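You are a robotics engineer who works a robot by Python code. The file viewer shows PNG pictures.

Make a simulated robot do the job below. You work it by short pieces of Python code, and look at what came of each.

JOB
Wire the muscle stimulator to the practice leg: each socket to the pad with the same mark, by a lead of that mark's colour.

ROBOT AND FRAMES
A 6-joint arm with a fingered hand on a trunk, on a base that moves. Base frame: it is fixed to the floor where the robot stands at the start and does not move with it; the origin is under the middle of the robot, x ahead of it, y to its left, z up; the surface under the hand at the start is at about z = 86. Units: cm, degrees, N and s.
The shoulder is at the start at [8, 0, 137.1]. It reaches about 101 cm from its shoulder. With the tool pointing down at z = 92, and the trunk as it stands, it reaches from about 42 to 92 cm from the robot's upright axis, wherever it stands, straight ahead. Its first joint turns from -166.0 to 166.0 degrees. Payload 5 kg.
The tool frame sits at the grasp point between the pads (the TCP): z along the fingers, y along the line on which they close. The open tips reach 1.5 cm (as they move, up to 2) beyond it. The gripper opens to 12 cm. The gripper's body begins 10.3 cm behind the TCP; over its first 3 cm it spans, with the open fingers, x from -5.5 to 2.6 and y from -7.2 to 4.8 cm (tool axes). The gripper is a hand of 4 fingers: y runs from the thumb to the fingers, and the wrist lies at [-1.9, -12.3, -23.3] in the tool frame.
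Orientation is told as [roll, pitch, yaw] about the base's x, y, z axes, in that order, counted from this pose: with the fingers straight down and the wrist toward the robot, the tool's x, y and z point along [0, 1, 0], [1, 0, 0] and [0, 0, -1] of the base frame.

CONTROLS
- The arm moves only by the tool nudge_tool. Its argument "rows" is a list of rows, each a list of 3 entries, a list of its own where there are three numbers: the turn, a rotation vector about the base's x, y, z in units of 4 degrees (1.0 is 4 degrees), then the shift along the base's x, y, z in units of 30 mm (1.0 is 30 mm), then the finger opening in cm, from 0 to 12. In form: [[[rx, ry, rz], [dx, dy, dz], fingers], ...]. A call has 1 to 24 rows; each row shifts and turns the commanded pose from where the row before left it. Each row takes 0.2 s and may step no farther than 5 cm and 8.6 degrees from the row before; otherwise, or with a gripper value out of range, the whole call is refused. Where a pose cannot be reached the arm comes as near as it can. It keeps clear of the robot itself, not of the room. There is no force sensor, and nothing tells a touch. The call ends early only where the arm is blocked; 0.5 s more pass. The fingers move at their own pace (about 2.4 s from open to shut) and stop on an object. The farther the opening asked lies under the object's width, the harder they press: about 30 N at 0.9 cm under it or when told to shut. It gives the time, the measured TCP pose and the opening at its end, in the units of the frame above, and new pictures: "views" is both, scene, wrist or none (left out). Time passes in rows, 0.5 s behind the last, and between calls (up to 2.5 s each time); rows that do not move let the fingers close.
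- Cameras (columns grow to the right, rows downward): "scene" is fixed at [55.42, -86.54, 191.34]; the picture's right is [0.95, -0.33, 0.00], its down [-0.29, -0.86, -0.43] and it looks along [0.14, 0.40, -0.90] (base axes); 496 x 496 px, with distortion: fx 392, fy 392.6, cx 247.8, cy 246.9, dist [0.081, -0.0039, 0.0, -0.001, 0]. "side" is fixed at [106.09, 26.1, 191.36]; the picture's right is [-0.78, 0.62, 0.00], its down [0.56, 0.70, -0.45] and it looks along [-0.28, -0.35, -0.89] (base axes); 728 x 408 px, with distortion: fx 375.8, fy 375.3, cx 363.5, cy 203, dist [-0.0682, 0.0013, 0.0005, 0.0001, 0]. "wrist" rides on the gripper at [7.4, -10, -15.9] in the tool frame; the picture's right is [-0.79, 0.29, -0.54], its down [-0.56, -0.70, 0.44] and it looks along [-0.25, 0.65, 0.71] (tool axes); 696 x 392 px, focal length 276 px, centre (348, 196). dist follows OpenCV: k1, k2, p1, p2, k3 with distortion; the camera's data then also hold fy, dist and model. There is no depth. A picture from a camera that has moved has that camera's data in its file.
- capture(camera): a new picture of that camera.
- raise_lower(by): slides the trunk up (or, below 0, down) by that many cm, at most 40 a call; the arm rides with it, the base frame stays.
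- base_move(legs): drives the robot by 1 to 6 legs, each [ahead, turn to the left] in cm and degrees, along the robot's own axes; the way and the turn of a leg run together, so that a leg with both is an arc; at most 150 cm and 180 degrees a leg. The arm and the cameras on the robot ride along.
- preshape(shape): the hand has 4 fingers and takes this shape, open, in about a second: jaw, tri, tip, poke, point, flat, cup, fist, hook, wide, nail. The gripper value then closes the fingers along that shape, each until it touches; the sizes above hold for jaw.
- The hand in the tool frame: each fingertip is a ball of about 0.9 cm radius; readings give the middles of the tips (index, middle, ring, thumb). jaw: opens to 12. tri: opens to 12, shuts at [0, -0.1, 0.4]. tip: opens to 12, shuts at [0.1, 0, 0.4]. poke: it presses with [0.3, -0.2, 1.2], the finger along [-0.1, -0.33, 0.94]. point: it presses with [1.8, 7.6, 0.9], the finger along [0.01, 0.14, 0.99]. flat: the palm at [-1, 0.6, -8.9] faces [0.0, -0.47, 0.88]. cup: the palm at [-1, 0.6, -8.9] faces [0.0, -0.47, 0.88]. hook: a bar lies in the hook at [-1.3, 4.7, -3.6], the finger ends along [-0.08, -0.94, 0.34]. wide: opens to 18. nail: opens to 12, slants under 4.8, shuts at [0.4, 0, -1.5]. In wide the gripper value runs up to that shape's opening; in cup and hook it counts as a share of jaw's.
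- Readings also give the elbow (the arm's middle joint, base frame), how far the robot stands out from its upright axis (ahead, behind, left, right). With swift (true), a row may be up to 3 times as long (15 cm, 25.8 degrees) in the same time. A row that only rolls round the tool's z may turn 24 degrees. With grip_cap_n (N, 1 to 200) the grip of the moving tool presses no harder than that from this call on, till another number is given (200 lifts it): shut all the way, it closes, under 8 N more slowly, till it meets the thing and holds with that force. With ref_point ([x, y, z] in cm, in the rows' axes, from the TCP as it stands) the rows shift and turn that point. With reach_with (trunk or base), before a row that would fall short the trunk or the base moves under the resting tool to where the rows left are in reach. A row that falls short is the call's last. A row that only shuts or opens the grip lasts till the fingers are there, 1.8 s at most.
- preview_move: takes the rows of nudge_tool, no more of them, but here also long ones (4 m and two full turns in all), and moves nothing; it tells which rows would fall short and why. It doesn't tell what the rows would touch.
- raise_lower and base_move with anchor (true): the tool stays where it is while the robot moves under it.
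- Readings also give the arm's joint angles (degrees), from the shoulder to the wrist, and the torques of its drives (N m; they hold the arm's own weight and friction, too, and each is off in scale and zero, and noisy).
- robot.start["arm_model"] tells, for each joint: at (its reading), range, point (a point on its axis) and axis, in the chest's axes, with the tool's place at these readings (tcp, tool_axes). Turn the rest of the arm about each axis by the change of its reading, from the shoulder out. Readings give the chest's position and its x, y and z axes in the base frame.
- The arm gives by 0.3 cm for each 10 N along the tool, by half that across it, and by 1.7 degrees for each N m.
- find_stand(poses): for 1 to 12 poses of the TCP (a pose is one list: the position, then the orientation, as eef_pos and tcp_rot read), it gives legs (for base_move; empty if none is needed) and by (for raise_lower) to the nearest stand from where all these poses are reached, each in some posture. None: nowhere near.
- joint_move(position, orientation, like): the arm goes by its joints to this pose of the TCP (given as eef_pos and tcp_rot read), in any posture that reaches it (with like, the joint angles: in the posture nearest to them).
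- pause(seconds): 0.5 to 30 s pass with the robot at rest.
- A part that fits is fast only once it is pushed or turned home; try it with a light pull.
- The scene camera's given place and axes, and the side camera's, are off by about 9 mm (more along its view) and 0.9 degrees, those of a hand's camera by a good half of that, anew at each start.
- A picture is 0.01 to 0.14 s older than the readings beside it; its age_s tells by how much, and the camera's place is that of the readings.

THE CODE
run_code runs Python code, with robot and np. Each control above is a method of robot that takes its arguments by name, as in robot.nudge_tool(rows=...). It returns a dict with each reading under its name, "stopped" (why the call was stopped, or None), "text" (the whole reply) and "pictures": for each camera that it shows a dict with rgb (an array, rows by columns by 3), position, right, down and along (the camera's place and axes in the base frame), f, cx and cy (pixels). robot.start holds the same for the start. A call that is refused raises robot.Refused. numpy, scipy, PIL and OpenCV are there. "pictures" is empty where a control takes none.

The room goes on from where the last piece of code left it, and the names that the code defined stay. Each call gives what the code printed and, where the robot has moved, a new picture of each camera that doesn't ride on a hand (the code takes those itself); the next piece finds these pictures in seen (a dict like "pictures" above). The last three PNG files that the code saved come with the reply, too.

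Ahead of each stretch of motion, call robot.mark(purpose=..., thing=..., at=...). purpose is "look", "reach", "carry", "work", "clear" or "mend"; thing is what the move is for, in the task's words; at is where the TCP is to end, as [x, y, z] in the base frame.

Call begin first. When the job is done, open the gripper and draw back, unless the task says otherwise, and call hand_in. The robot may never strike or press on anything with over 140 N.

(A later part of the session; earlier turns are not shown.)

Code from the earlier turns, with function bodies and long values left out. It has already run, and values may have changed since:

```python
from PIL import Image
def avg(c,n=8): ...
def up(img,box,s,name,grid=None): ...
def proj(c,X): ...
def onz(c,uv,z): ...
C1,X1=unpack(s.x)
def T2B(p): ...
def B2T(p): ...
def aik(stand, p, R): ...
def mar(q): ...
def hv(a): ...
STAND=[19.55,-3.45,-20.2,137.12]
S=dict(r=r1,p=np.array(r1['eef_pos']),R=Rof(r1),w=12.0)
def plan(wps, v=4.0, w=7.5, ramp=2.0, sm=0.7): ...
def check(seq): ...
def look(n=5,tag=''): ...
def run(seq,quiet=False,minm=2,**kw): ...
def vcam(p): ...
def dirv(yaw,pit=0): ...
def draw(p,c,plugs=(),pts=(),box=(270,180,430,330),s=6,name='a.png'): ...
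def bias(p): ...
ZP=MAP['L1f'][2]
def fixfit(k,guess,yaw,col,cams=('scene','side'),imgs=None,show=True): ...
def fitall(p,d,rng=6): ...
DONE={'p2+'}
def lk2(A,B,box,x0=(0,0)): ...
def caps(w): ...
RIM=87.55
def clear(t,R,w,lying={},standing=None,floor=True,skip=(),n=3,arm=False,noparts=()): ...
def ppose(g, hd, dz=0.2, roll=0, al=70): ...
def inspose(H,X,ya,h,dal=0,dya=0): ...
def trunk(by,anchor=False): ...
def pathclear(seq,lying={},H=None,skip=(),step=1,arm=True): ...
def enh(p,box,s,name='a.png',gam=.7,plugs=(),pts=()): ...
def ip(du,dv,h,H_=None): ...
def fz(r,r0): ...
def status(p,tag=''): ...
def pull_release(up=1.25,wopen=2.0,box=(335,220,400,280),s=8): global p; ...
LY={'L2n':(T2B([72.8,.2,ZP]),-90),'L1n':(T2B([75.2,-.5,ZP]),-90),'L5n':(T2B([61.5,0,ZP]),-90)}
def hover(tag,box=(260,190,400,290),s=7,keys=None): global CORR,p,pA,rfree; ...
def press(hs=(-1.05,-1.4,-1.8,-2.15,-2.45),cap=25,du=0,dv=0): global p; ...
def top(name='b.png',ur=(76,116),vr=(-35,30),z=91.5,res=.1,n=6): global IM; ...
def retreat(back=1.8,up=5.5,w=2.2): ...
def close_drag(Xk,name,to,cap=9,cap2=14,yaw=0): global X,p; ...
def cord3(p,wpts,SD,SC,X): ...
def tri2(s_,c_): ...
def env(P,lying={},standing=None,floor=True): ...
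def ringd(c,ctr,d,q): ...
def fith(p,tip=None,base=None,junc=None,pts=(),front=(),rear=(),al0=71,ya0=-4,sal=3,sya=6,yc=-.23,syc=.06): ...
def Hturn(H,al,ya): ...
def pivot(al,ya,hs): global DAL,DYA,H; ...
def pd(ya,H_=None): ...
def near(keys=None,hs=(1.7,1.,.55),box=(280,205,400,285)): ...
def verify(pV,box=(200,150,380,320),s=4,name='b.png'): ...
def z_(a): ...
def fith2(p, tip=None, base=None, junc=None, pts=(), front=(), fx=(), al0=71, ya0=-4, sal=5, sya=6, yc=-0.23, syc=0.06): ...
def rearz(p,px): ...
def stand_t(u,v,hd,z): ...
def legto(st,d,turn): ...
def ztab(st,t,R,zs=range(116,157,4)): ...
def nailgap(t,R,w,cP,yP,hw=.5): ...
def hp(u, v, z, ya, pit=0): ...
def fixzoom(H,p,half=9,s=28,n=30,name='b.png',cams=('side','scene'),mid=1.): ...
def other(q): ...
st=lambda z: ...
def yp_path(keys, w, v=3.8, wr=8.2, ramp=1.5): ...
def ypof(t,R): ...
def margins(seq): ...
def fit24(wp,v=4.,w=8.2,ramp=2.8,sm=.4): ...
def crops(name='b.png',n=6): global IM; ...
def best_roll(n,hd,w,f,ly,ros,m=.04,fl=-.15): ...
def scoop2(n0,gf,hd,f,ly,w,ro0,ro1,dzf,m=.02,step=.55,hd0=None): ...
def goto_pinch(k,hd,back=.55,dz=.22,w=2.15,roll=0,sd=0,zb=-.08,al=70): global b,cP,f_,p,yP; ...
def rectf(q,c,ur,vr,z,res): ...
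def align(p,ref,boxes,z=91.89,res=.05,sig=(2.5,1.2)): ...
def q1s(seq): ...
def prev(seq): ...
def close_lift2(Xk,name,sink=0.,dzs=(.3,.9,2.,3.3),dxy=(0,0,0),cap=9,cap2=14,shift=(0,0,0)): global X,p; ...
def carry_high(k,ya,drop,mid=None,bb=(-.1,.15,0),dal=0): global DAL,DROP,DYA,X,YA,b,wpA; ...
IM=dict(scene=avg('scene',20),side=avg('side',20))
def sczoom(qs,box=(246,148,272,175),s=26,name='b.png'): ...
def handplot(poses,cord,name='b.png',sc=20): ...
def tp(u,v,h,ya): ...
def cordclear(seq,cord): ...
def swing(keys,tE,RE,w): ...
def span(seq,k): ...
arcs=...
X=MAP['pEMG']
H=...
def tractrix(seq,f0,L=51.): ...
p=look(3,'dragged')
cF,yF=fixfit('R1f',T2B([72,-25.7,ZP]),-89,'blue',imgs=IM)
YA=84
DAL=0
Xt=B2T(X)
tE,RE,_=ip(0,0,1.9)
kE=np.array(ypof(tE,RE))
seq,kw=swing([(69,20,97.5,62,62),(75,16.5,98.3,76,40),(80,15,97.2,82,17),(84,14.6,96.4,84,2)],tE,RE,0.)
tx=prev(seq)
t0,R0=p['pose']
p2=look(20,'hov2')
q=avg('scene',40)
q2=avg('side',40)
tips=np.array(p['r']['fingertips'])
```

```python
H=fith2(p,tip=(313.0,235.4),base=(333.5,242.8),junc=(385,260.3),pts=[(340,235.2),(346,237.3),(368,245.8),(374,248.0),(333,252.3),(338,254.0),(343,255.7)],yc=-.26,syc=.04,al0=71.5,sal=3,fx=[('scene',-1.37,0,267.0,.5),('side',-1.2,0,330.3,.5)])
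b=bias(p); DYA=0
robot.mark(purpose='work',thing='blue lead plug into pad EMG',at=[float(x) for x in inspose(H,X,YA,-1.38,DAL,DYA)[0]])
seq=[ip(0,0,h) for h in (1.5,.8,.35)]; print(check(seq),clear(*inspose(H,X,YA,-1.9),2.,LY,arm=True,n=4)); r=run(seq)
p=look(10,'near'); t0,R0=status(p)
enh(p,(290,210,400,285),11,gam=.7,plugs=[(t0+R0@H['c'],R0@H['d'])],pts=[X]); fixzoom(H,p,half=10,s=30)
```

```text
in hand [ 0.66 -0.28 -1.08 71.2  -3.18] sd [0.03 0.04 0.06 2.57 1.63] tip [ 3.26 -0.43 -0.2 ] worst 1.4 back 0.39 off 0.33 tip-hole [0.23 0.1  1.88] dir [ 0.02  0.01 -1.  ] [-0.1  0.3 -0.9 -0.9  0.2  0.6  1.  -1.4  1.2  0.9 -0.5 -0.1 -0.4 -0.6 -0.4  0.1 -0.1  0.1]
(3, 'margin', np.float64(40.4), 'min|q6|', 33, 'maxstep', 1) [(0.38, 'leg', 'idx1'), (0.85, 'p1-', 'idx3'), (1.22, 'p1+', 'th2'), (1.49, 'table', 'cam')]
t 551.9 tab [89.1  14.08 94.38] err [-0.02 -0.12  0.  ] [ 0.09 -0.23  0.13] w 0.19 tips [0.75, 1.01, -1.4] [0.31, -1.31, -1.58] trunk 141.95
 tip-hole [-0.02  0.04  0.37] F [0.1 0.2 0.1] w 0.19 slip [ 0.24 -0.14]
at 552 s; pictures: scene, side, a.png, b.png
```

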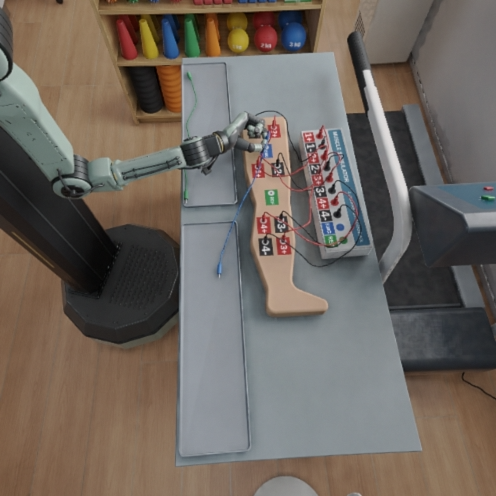

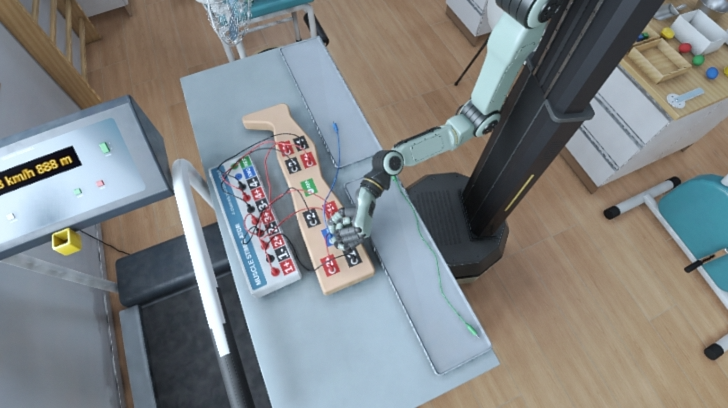

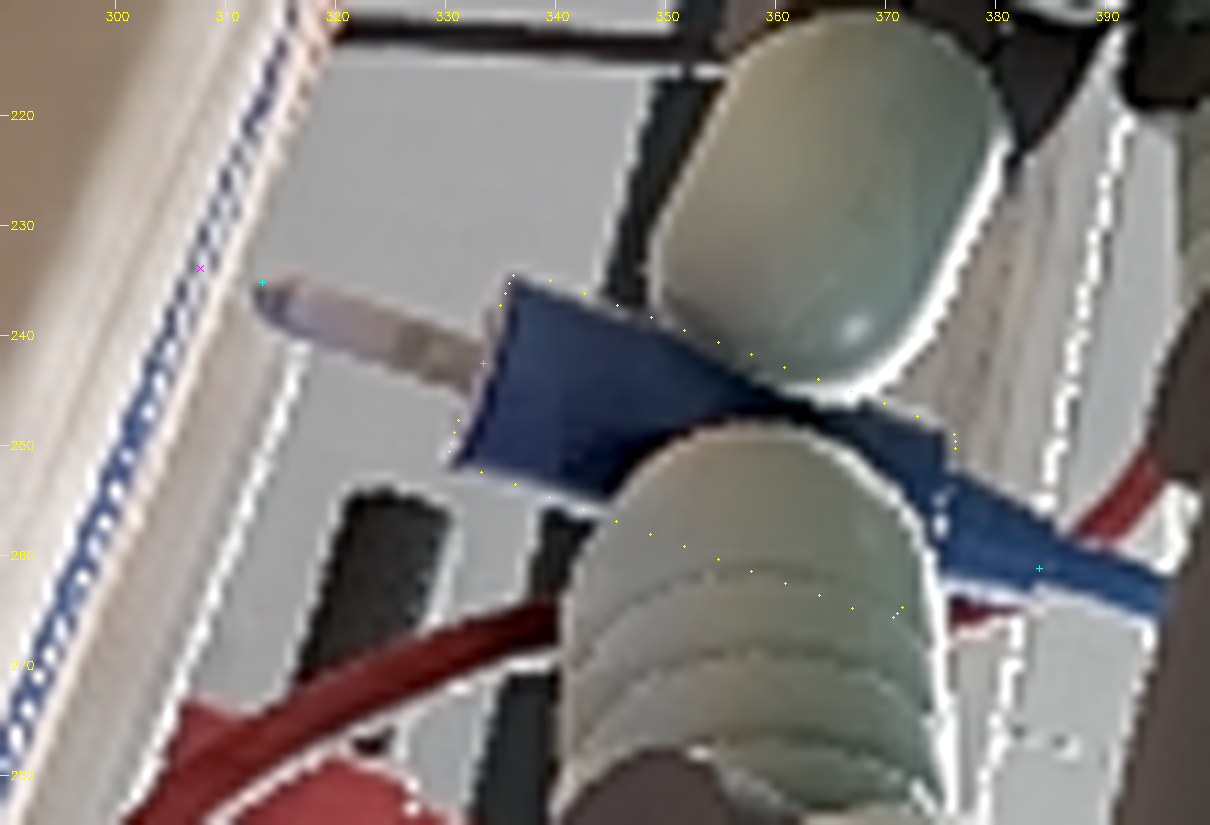

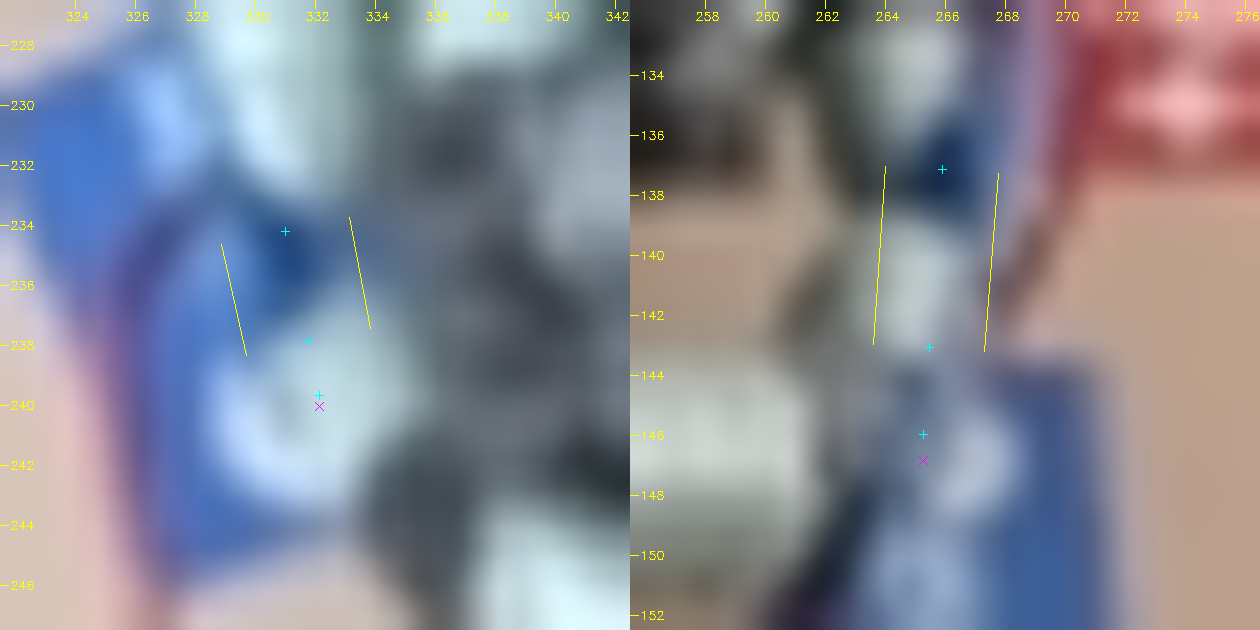

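```python
pA=p; rfree=p['r']
r=run([ip(-.02,0,h) for h in (.12,-.1,-.35,-.55)])
p=look(4,'entered'); t0,R0=status(p); print('rear',lk2(pA['f32'],p['f32'],(377,252,390,266)))
enh(p,(300,215,400,285),11,gam=.65,plugs=[(t0+R0@H['c'],R0@H['d'])],pts=[X])
```

```text
t 553.1 tab [89.11 14.12 93.62] err [ 0.01 -0.08  0.14] [ 0.18 -0.34  0.12] w 0.2 tips [0.57, 1.05, -1.36] [0.31, -1.31, -1.58] trunk 141.96
 tip-hole [-0.06  0.12 -0.41] F [-0.6 -0.   2.7] w 0.2 slip [0.19 1.26]
rear [0.97 0.68]
at 553 s; pictures: scene, side, a.png
```

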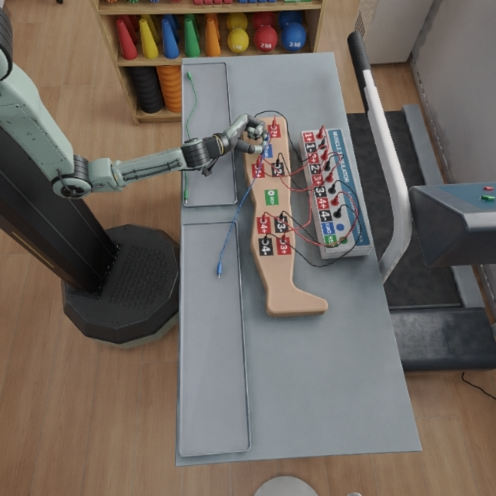

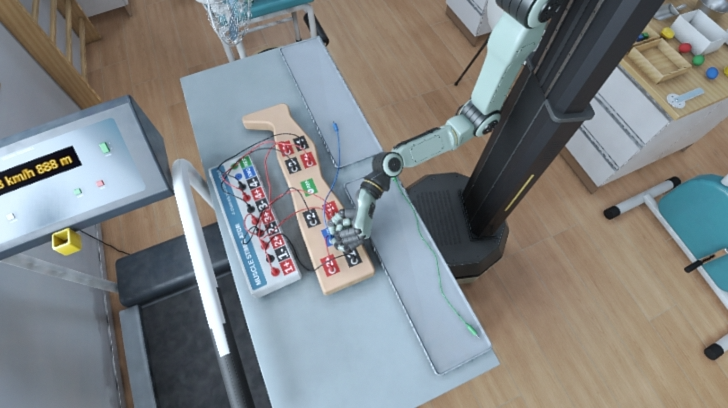

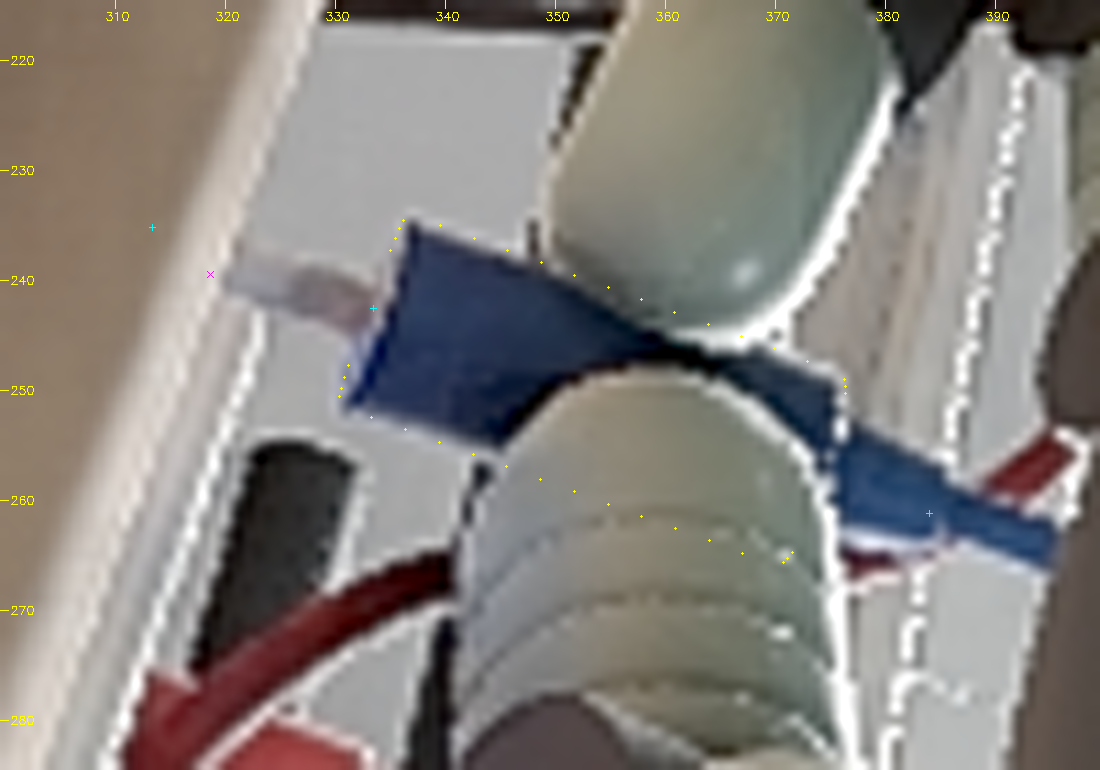

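```python
press(hs=(-.85,-1.25,-1.7,-2.1,-2.45),cap=25,du=0,dv=-.04)
```

```text
t 554.4 tab [89.02 14.07 92.35] err [-0.1  -0.09  0.77] [ 0.35 -0.66  0.  ] w 0.15 tips [0.59, 1.01, -1.41] [0.05, -1.2, -1.63] trunk 141.94
 tip-hole [-0.06  0.05 -1.7 ] F [-5.6 -0.3 15.4] w 0.15 slip [-24.57   3.96]
at 554 s; pictures: scene, side, a.png
```

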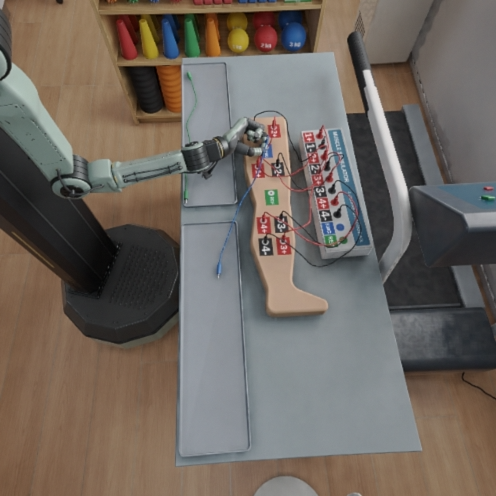

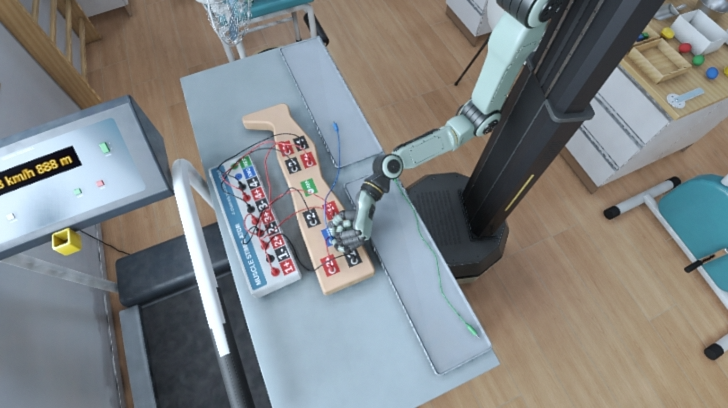

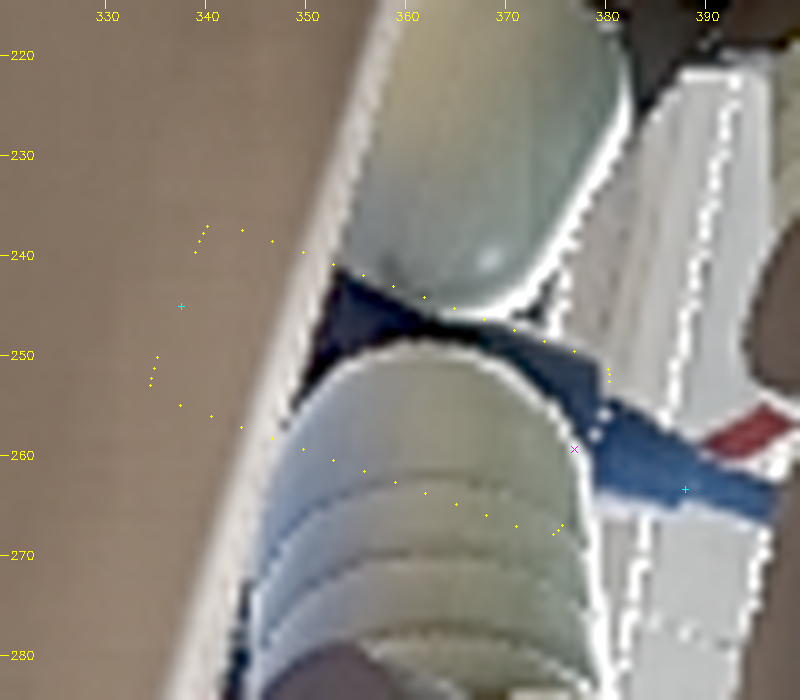

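```python
pull_release(up=1.15,wopen=1.9,box=(335,220,400,280),s=9)
```

```text
t 555.2 tab [89.09 14.1  92.61] err [-0.03 -0.06 -0.12] [ 0.   -0.12  0.23] w 0.05 tips [0.59, 0.98, -1.39] [0.18, -1.33, -1.62] trunk 141.96
pull F [ 2.2 -0.2 -5.9] rise 0.26
t 556.2 tab [89.23 14.17 92.53] err [0.11 0.01 0.1 ] [ 0.09 -0.23  0.23] w 2.12 tips [0.45, 2.03, -1.56] [0.23, -2.03, -1.6] trunk 141.99
at 556 s; pictures: scene, side, a.png
```

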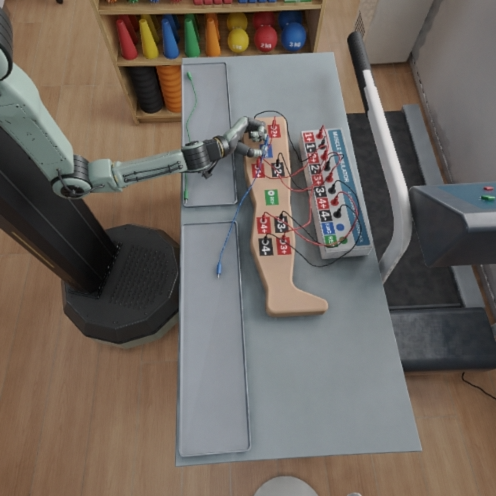

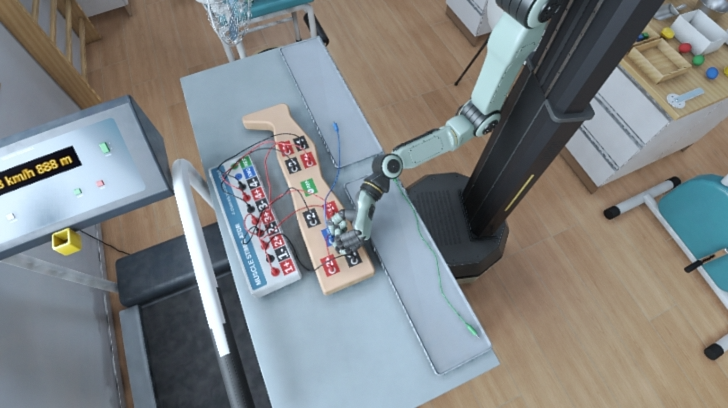

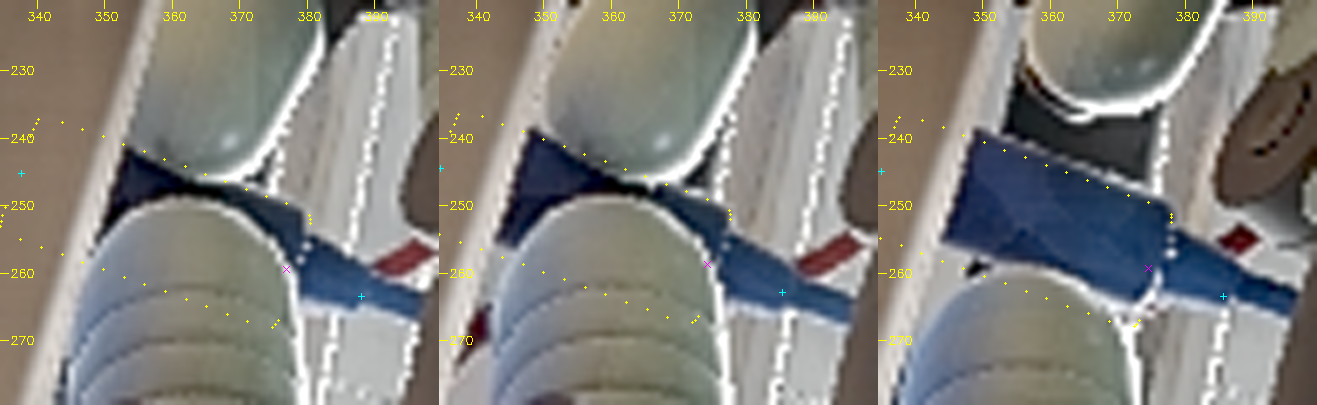

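```python
DONE.add('pEMG')
p0=S['p'].copy(); R=S['R']; f0=hv(YA-90)
wp=[(p0+[0,0,.6]-1.0*f0,R,2.0,.35),(p0+[0,0,1.8]-3.0*f0,R,2.1,.5),(p0+[0,0,4.2]-4.3*f0,R,2.15,.7)]
seq=plan(wp,v=2.2,ramp=1,sm=.3); print(len(seq),check(seq),q1s(seq),[clear(*s_,LY,n=2,arm=True) for s_ in seq]); tx=prev(seq); print(tx)
robot.mark(purpose='clear',thing='blue lead plug in pad EMG',at=[float(x) for x in wp[-1][0]+[0,0,14]])
if 'every row' in tx:
    r=run(seq); pV2=look(4,'after pEMG'); verify(pV2,box=(220,120,400,320),s=5,name='a.png'); crops('b.png')
```

```text
7 (7, 'margin', np.float64(33.2), 'min|q6|', 31, 'maxstep', 3) [-5, -6, -7, -8, -9, -10, -10] [[(0.3, 'pEMG', 'th1'), (0.7, 'leg', 'idx1')], [(0.58, 'pEMG', 'th1'), (0.61, 'p1-', 'idx2')], [(0.58, 'p1-', 'idx2'), (1.15, 'pEMG', 'th1')], [(0.98, 'p1-', 'idx2'), (1.95, 'pEMG', 'th1')], [(1.8, 'p1-', 'idx2'), (2.62, 'p1+', 'th1')], [(2.75, 'p1-', 'idx2'), (3.33, 'p1+', 'th1')], [(3.16, 'p1-', 'idx2'), (3.68, 'p1+', 'th1')]]
every row is in reach
fingertips at the last pose, as now bent (base frame): [[85.0, -5.5, 96.9], [80.9, -6.7, 99.5], [80.5, -7.1, 101.9], [83.5, -9.2, 96.9]]
t 558.0 tab [84.68 14.67 96.69] err [-0.17  0.06  0.06] [ 0.1  -0.13  0.23] w 2.14 tips [0.46, 1.97, -1.45] [0.24, -2.1, -1.59] trunk 141.98
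at 558 s; pictures: scene, side, a.png, b.png
```

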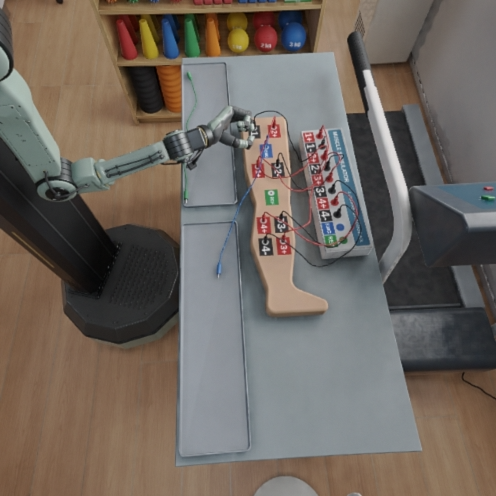

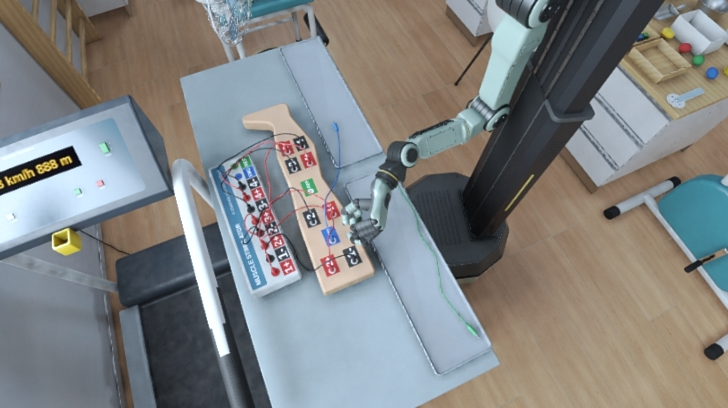

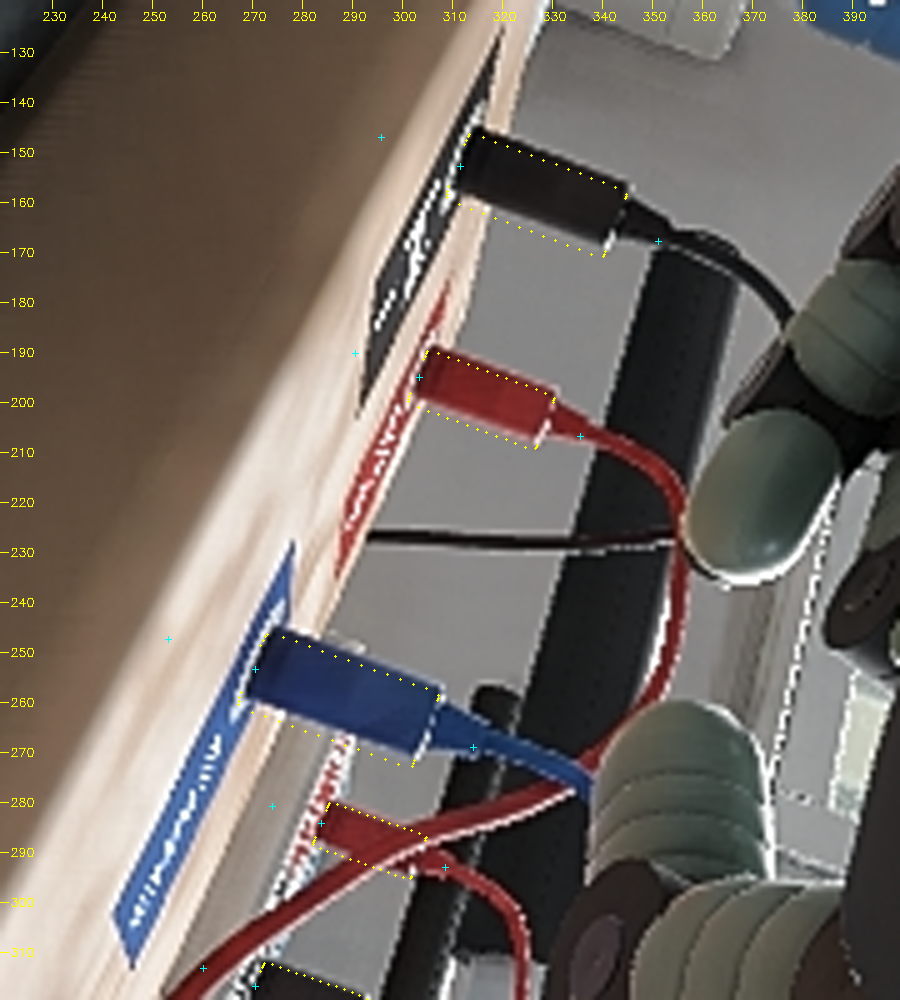

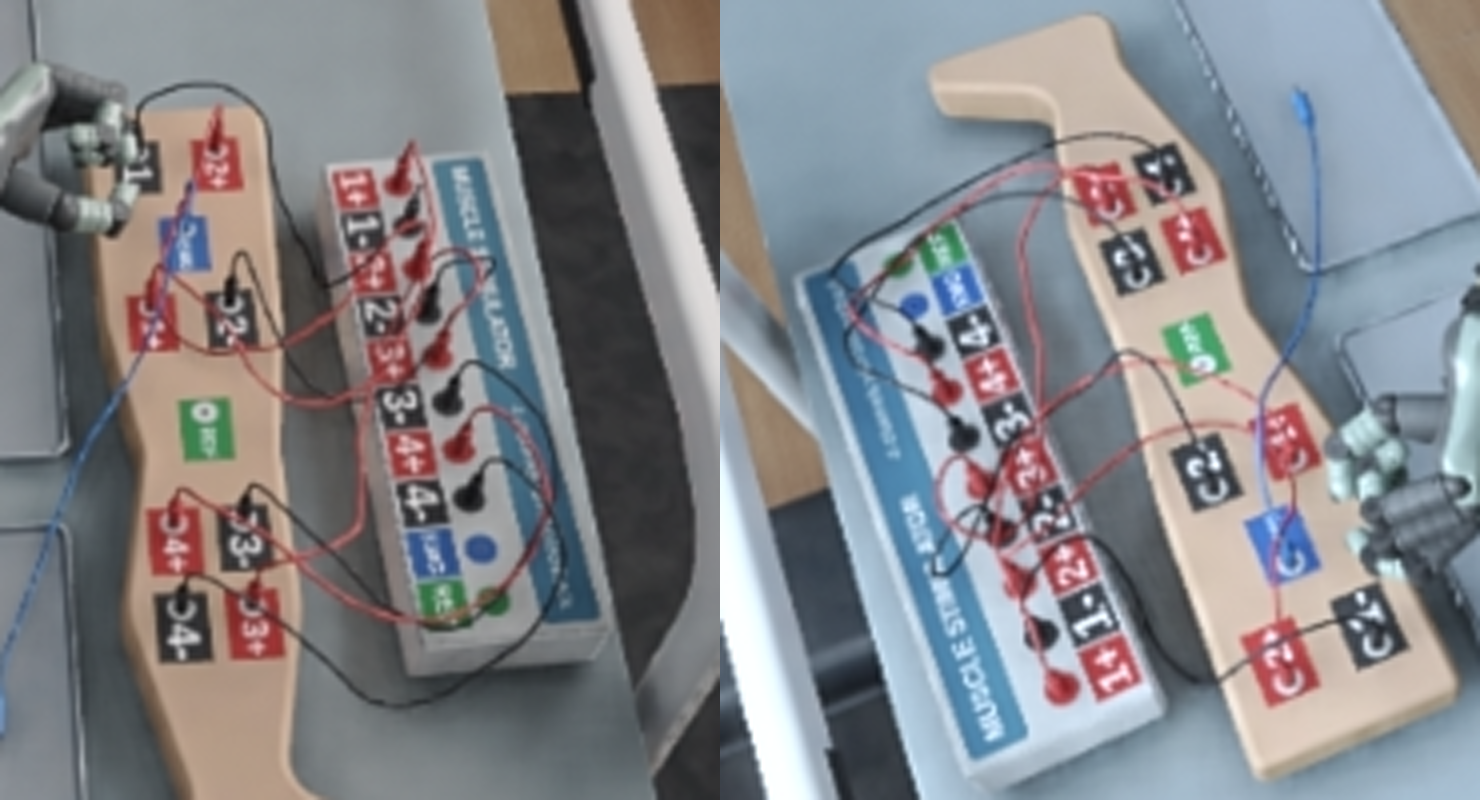

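```python
trunk(13.8)
top('b.png',ur=(58,96),vr=(-45,30),z=87.3,res=.1,n=10)
cF,yF=fixfit('R1f',T2B([71.5,-26,ZP]),-103,'blue',imgs=IM); cF=cF+T2B([.15,0,0]); LY['R1f']=(cF,yF)
for hd in(-74,-78,-82,-86):
    for ro in (0,-3,-6,-9):
        t,R=ppose(cF-.55*dirv(yF),hd,.25+abs(ro)*.025,ro); q=aik(STAND,t,R)
        print(hd,ro,None if q is None else (q.round().astype(int).tolist(),round(float(mar(q)),0)),clear(t,R,2.15,LY,n=3,arm=True,floor=False),nailgap(t,R,2.15,cF,yF))
```

```text
t 560.2 trunk 156.0 tab [ 84.81  14.52 110.4 ] err [-0.03 -0.09 -0.03] w 2.14 None
R1f scene [ 71.12 -25.57] -97.0 0.51
R1f side [ 71.14 -25.91] -95.1 0.59
-74 0 ([-4, 19, 57, -33, -102, 158], 13.0) [(-0.01, 'rimR', 'th1'), (0.2, 'R1f', 'th1'), (4.75, 'leg', 'th2')] [np.float64(0.28), np.float64(0.34)]
-74 -3 ([-4, 17, 61, -32, -101, 158], 14.0) [(0.21, 'rimR', 'th1'), (0.23, 'R1f', 'th1'), (4.93, 'leg', 'th2')] [np.float64(0.24), np.float64(0.38)]
-74 -6 ([-3, 15, 65, -30, -100, 157], 15.0) [(0.28, 'R1f', 'th1'), (0.46, 'rimR', 'th1'), (5.14, 'leg', 'th2')] [np.float64(0.2), np.float64(0.42)]
-74 -9 ([-2, 14, 69, -29, -99, 157], 15.0) [(0.33, 'R1f', 'th1'), (0.74, 'rimR', 'th1'), (5.38, 'leg', 'th2')] [np.float64(0.16), np.float64(0.46)]
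-78 0 ([-4, 21, 54, -31, -103, 162], 10.0) [(-0.1, 'rimR', 'th1'), (0.26, 'R1f', 'th1'), (4.64, 'leg', 'th2')] [np.float64(0.37), np.float64(0.39)]
-78 -3 ([-3, 19, 59, -30, -102, 161], 11.0) [(0.13, 'rimR', 'th1'), (0.29, 'R1f', 'th1'), (4.82, 'leg', 'th2')] [np.float64(0.33), np.float64(0.44)]
-78 -6 ([-3, 17, 63, -29, -101, 161], 11.0) [(0.33, 'R1f', 'th1'), (0.4, 'rimR', 'th1'), (5.03, 'leg', 'th2')] [np.float64(0.29), np.float64(0.48)]
-78 -9 ([-2, 15, 67, -28, -100, 160], 12.0) [(0.38, 'R1f', 'th1'), (0.68, 'rimR', 'th1'), (5.26, 'leg', 'th2')] [np.float64(0.25), np.float64(0.52)]
-82 0 ([-3, 23, 51, -29, -104, 165], 7.0) [(-0.16, 'rimR', 'th1'), (0.31, 'R1f', 'th1'), (4.55, 'leg', 'th2')] [np.float64(0.45), np.float64(0.44)]
-82 -3 ([-3, 21, 56, -29, -103, 165], 7.0) [(0.08, 'rimR', 'th1'), (0.34, 'R1f', 'th1'), (4.73, 'leg', 'th2')] [np.float64(0.41), np.float64(0.49)]
-82 -6 ([-2, 19, 61, -28, -102, 164], 8.0) [(0.35, 'rimR', 'th1'), (0.38, 'R1f', 'th1'), (4.94, 'leg', 'th2')] [np.float64(0.37), np.float64(0.53)]
-82 -9 ([-2, 16, 65, -27, -101, 164], 8.0) [(0.43, 'R1f', 'th1'), (0.64, 'rimR', 'th1'), (5.17, 'leg', 'th2')] [np.float64(0.33), np.float64(0.57)]
-86 0 ([-3, 25, 48, -28, -104, 169], 3.0) [(-0.21, 'rimR', 'th1'), (0.35, 'R1f', 'th1'), (4.49, 'leg', 'th2')] [np.float64(0.53), np.float64(0.48)]
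-86 -3 ([-2, 22, 53, -27, -104, 168], 4.0) [(0.04, 'rimR', 'th1'), (0.37, 'R1f', 'th1'), (4.67, 'leg', 'th2')] [np.float64(0.49), np.float64(0.53)]
-86 -6 ([-2, 20, 58, -26, -103, 168], 4.0) [(0.32, 'rimR', 'th1'), (0.41, 'R1f', 'th1'), (4.87, 'leg', 'th2')] [np.float64(0.45), np.float64(0.57)]
-86 -9 ([-1, 18, 63, -25, -102, 168], 4.0) [(0.46, 'R1f', 'th1'), (0.61, 'rimR', 'th1'), (5.11, 'leg', 'th2')] [np.float64(0.41), np.float64(0.61)]
at 560 s; pictures: scene, side, b.png
```

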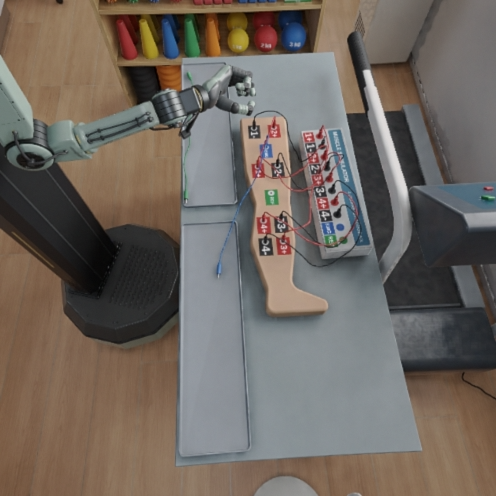

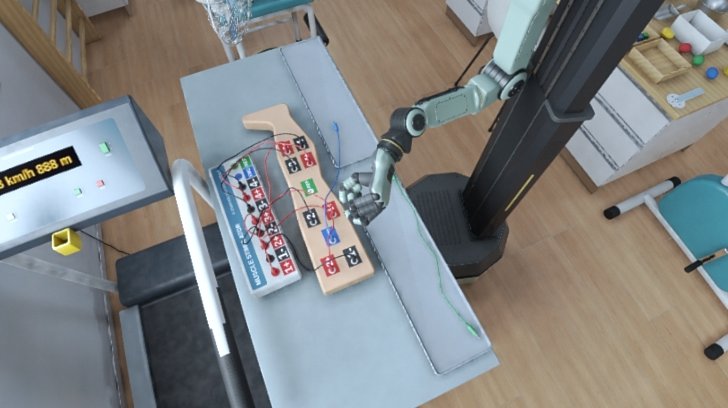

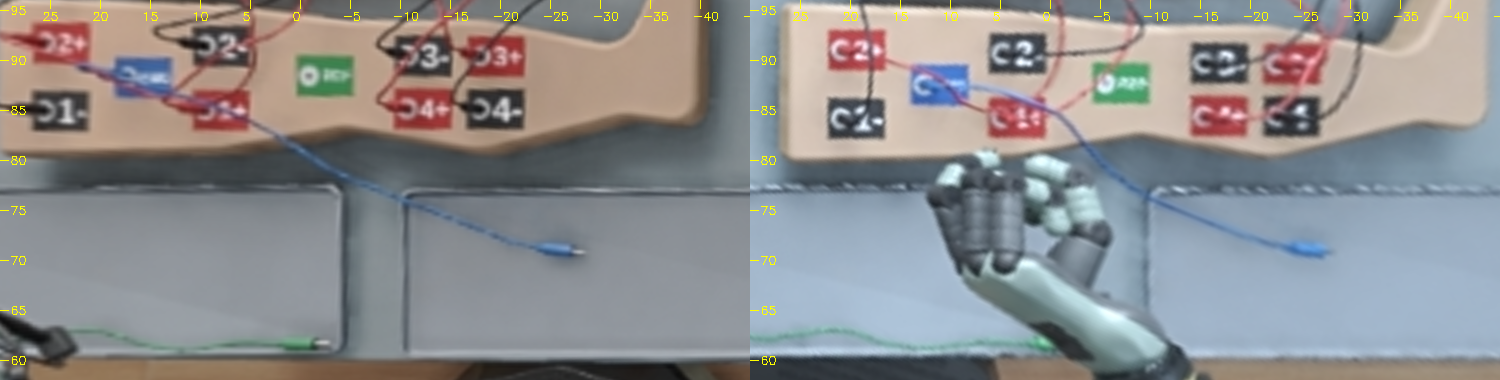

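```python
tG,Rg=ppose(cF-.55*dirv(yF),-78,.35,-4); tH=tG+[0,0,3.2]
cordR1=np.array([T2B(x) for x in [(87.8,14,97),(87.5,10,99.5),(86,4,98.5),(82,-2,93),(77,-9,89),(73,-19,87.5)]])
seq,kw=swing([(83,1,109,32,25),(81,-14,105,-45,57),(75,-24,96.5,-125,84)],tH,Rg,2.15)
print(check(seq),q1s(seq),pathclear(seq,LY),cordclear(seq,cordR1),cordclear(seq,arcs),kw); tx=prev(seq); print(tx); print([int(aik(STAND,s_[0],s_[1])[4]) for s_ in seq])
robot.mark(purpose='reach',thing='other plug of the blue lead',at=[float(x) for x in tG])
if 'every row' in tx and check(seq)[2]>=5 and min(q1s(seq))>=-13:
    r=run(seq,minm=5,**kw)
    p=look(4,'over R1f'); f_=fitall(p,{'R1f':LY['R1f']})
    draw(p,vcam(p),[(c_,dirv(y)) for c_,y in f_.values()],[T2B([76.6,v,RIM]) for v in(-22,-25,-28,-31,-34)],(240,170,420,330),6)
```

```text
rows 24 max deg, cm [12.6  3.3]
(24, 'margin', np.float64(7.6), 'min|q6|', 34, 'maxstep', 21) [-11, -11, -11, -9, -7, -5, -2, 0, 2, 4, 6, 7, 8, 8, 8, 8, 8, 9, 10, 11, 13, 15, 16, 17] ((2.28, 'R1f', 'idx1'), 23) (4.6, 'ring', 23) (5.5, 'idx1', 14) {'swift': True}
every row is in reach
fingertips at the last pose, as now bent (base frame): [[60.3, -42.8, 90.6], [62.6, -40.2, 94.1], [63.1, -37.7, 94.4], [64.4, -42.8, 91.0]]
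[-33, -34, -37, -43, -51, -59, -66, -73, -78, -83, -86, -90, -92, -94, -95, -97, -98, -99, -101, -103, -105, -106, -107, -107]
t 565.4 tab [ 71.37 -25.58  89.25] err [-0.04 -0.21  0.03] [0.06 0.22 0.11] w 2.14 tips [0.46, 1.97, -1.45] [0.24, -2.1, -1.59] trunk 156.0
R1f [ 71.36 -25.85] -96.4 22 0.18
at 565 s; pictures: scene, side, a.png
```

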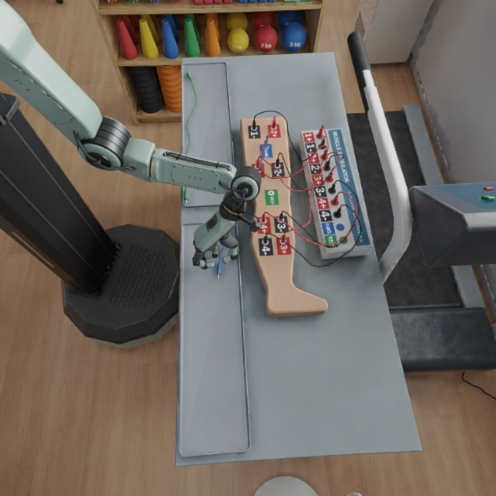

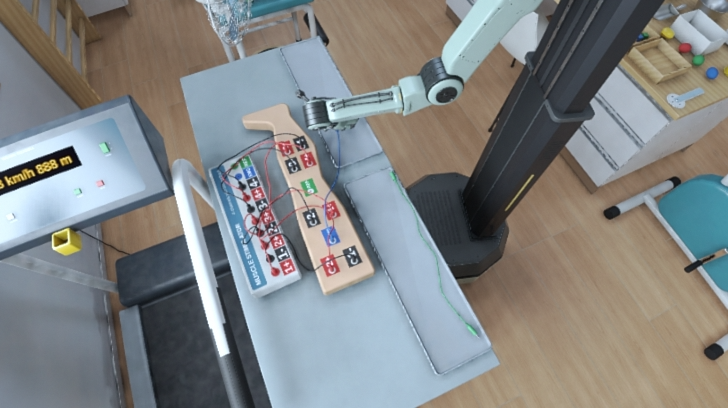

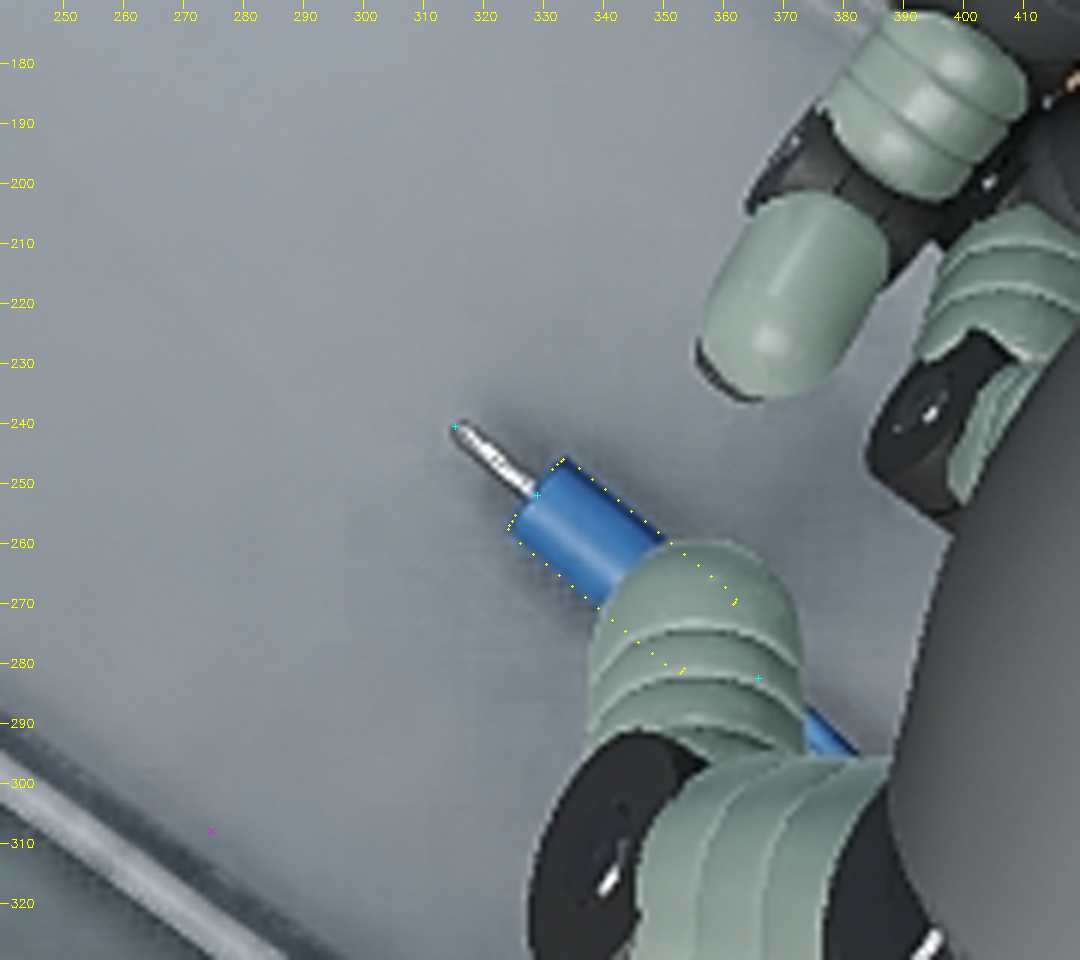

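```python
print([B2T(x) for x in onz(vcam(p),[(245,301),(262,314.5),(279,328)],RIM)])
goto_pinch('R1f',-78,back=.56,dz=.3,w=2.15,roll=-2,sd=.08,zb=-.05)
```

```text
[array([ 77.27, -29.8 ,  87.55]), array([ 77.32, -28.41,  87.55]), array([ 77.38, -27.05,  87.55])]
[-0.04 -0.16  0.05] [(-0.25, 'table', 'idx1'), (0.05, 'rimR', 'th1'), (0.2, 'R1f', 'th1'), (4.78, 'leg', 'th2')] [np.float64(0.41), np.float64(0.34)] [  -3.   20.   57.  -31. -102.  161.]
t 566.6 tab [ 71.52 -25.56  86.  ] err [ 0.12 -0.2  -0.02] [-0.16 -0.   -0.08] w 2.14 tips [0.46, 1.97, -1.45] [0.24, -2.1, -1.59] trunk 156.0
[[ 69.52 -25.91  87.44]
 [ 73.45 -24.82  87.65]]
R1f [ 71.5  -25.77] -97.4 33 0.13
pinch: along -0.48  side(+=index) 0.06  dz 0.36  hand hd -78.1 plug -97.4
at 567 s; pictures: scene, side, a.png
```

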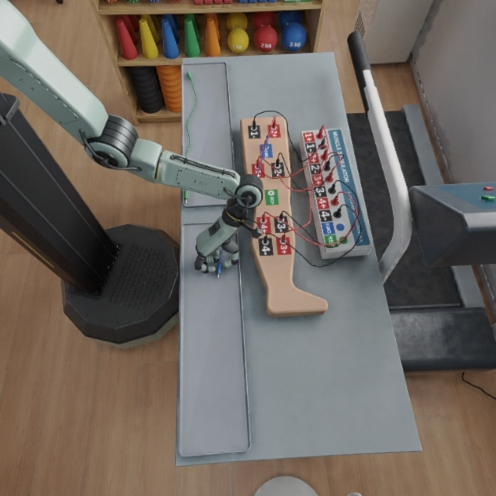

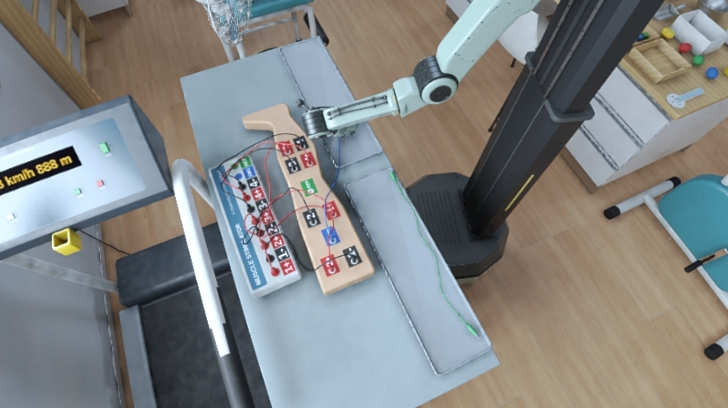

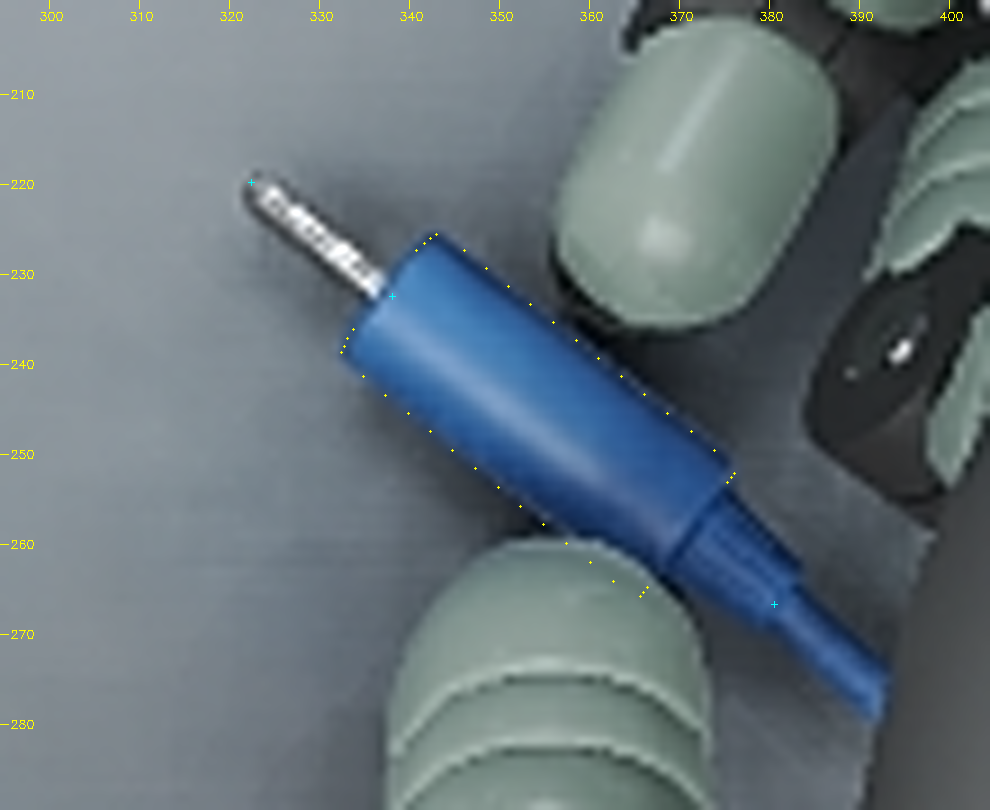

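```python
close_lift2('sEMG','blue lead plug to socket EMG',sink=.1,shift=(0,.08,0),dxy=(1.2,.3,0))
```

```text
t 567.7 tab [ 71.41 -25.35  85.89] err [ 0.01 -0.07 -0.03] [-0.16 -0.   -0.08] w 0.9 tips [0.54, 1.13, -1.56] [0.3, -1.68, -1.74] trunk 156.0
[87.5  87.69]
t 569.0 tab [ 72.67 -25.09  89.35] err [ 0.07 -0.11  0.13] [-0.16 -0.   -0.08] w 0.47 tips [0.55, 1.06, -1.48] [0.28, -1.39, -1.66] trunk 156.0
at 569 s; pictures: scene, side, a.png
```

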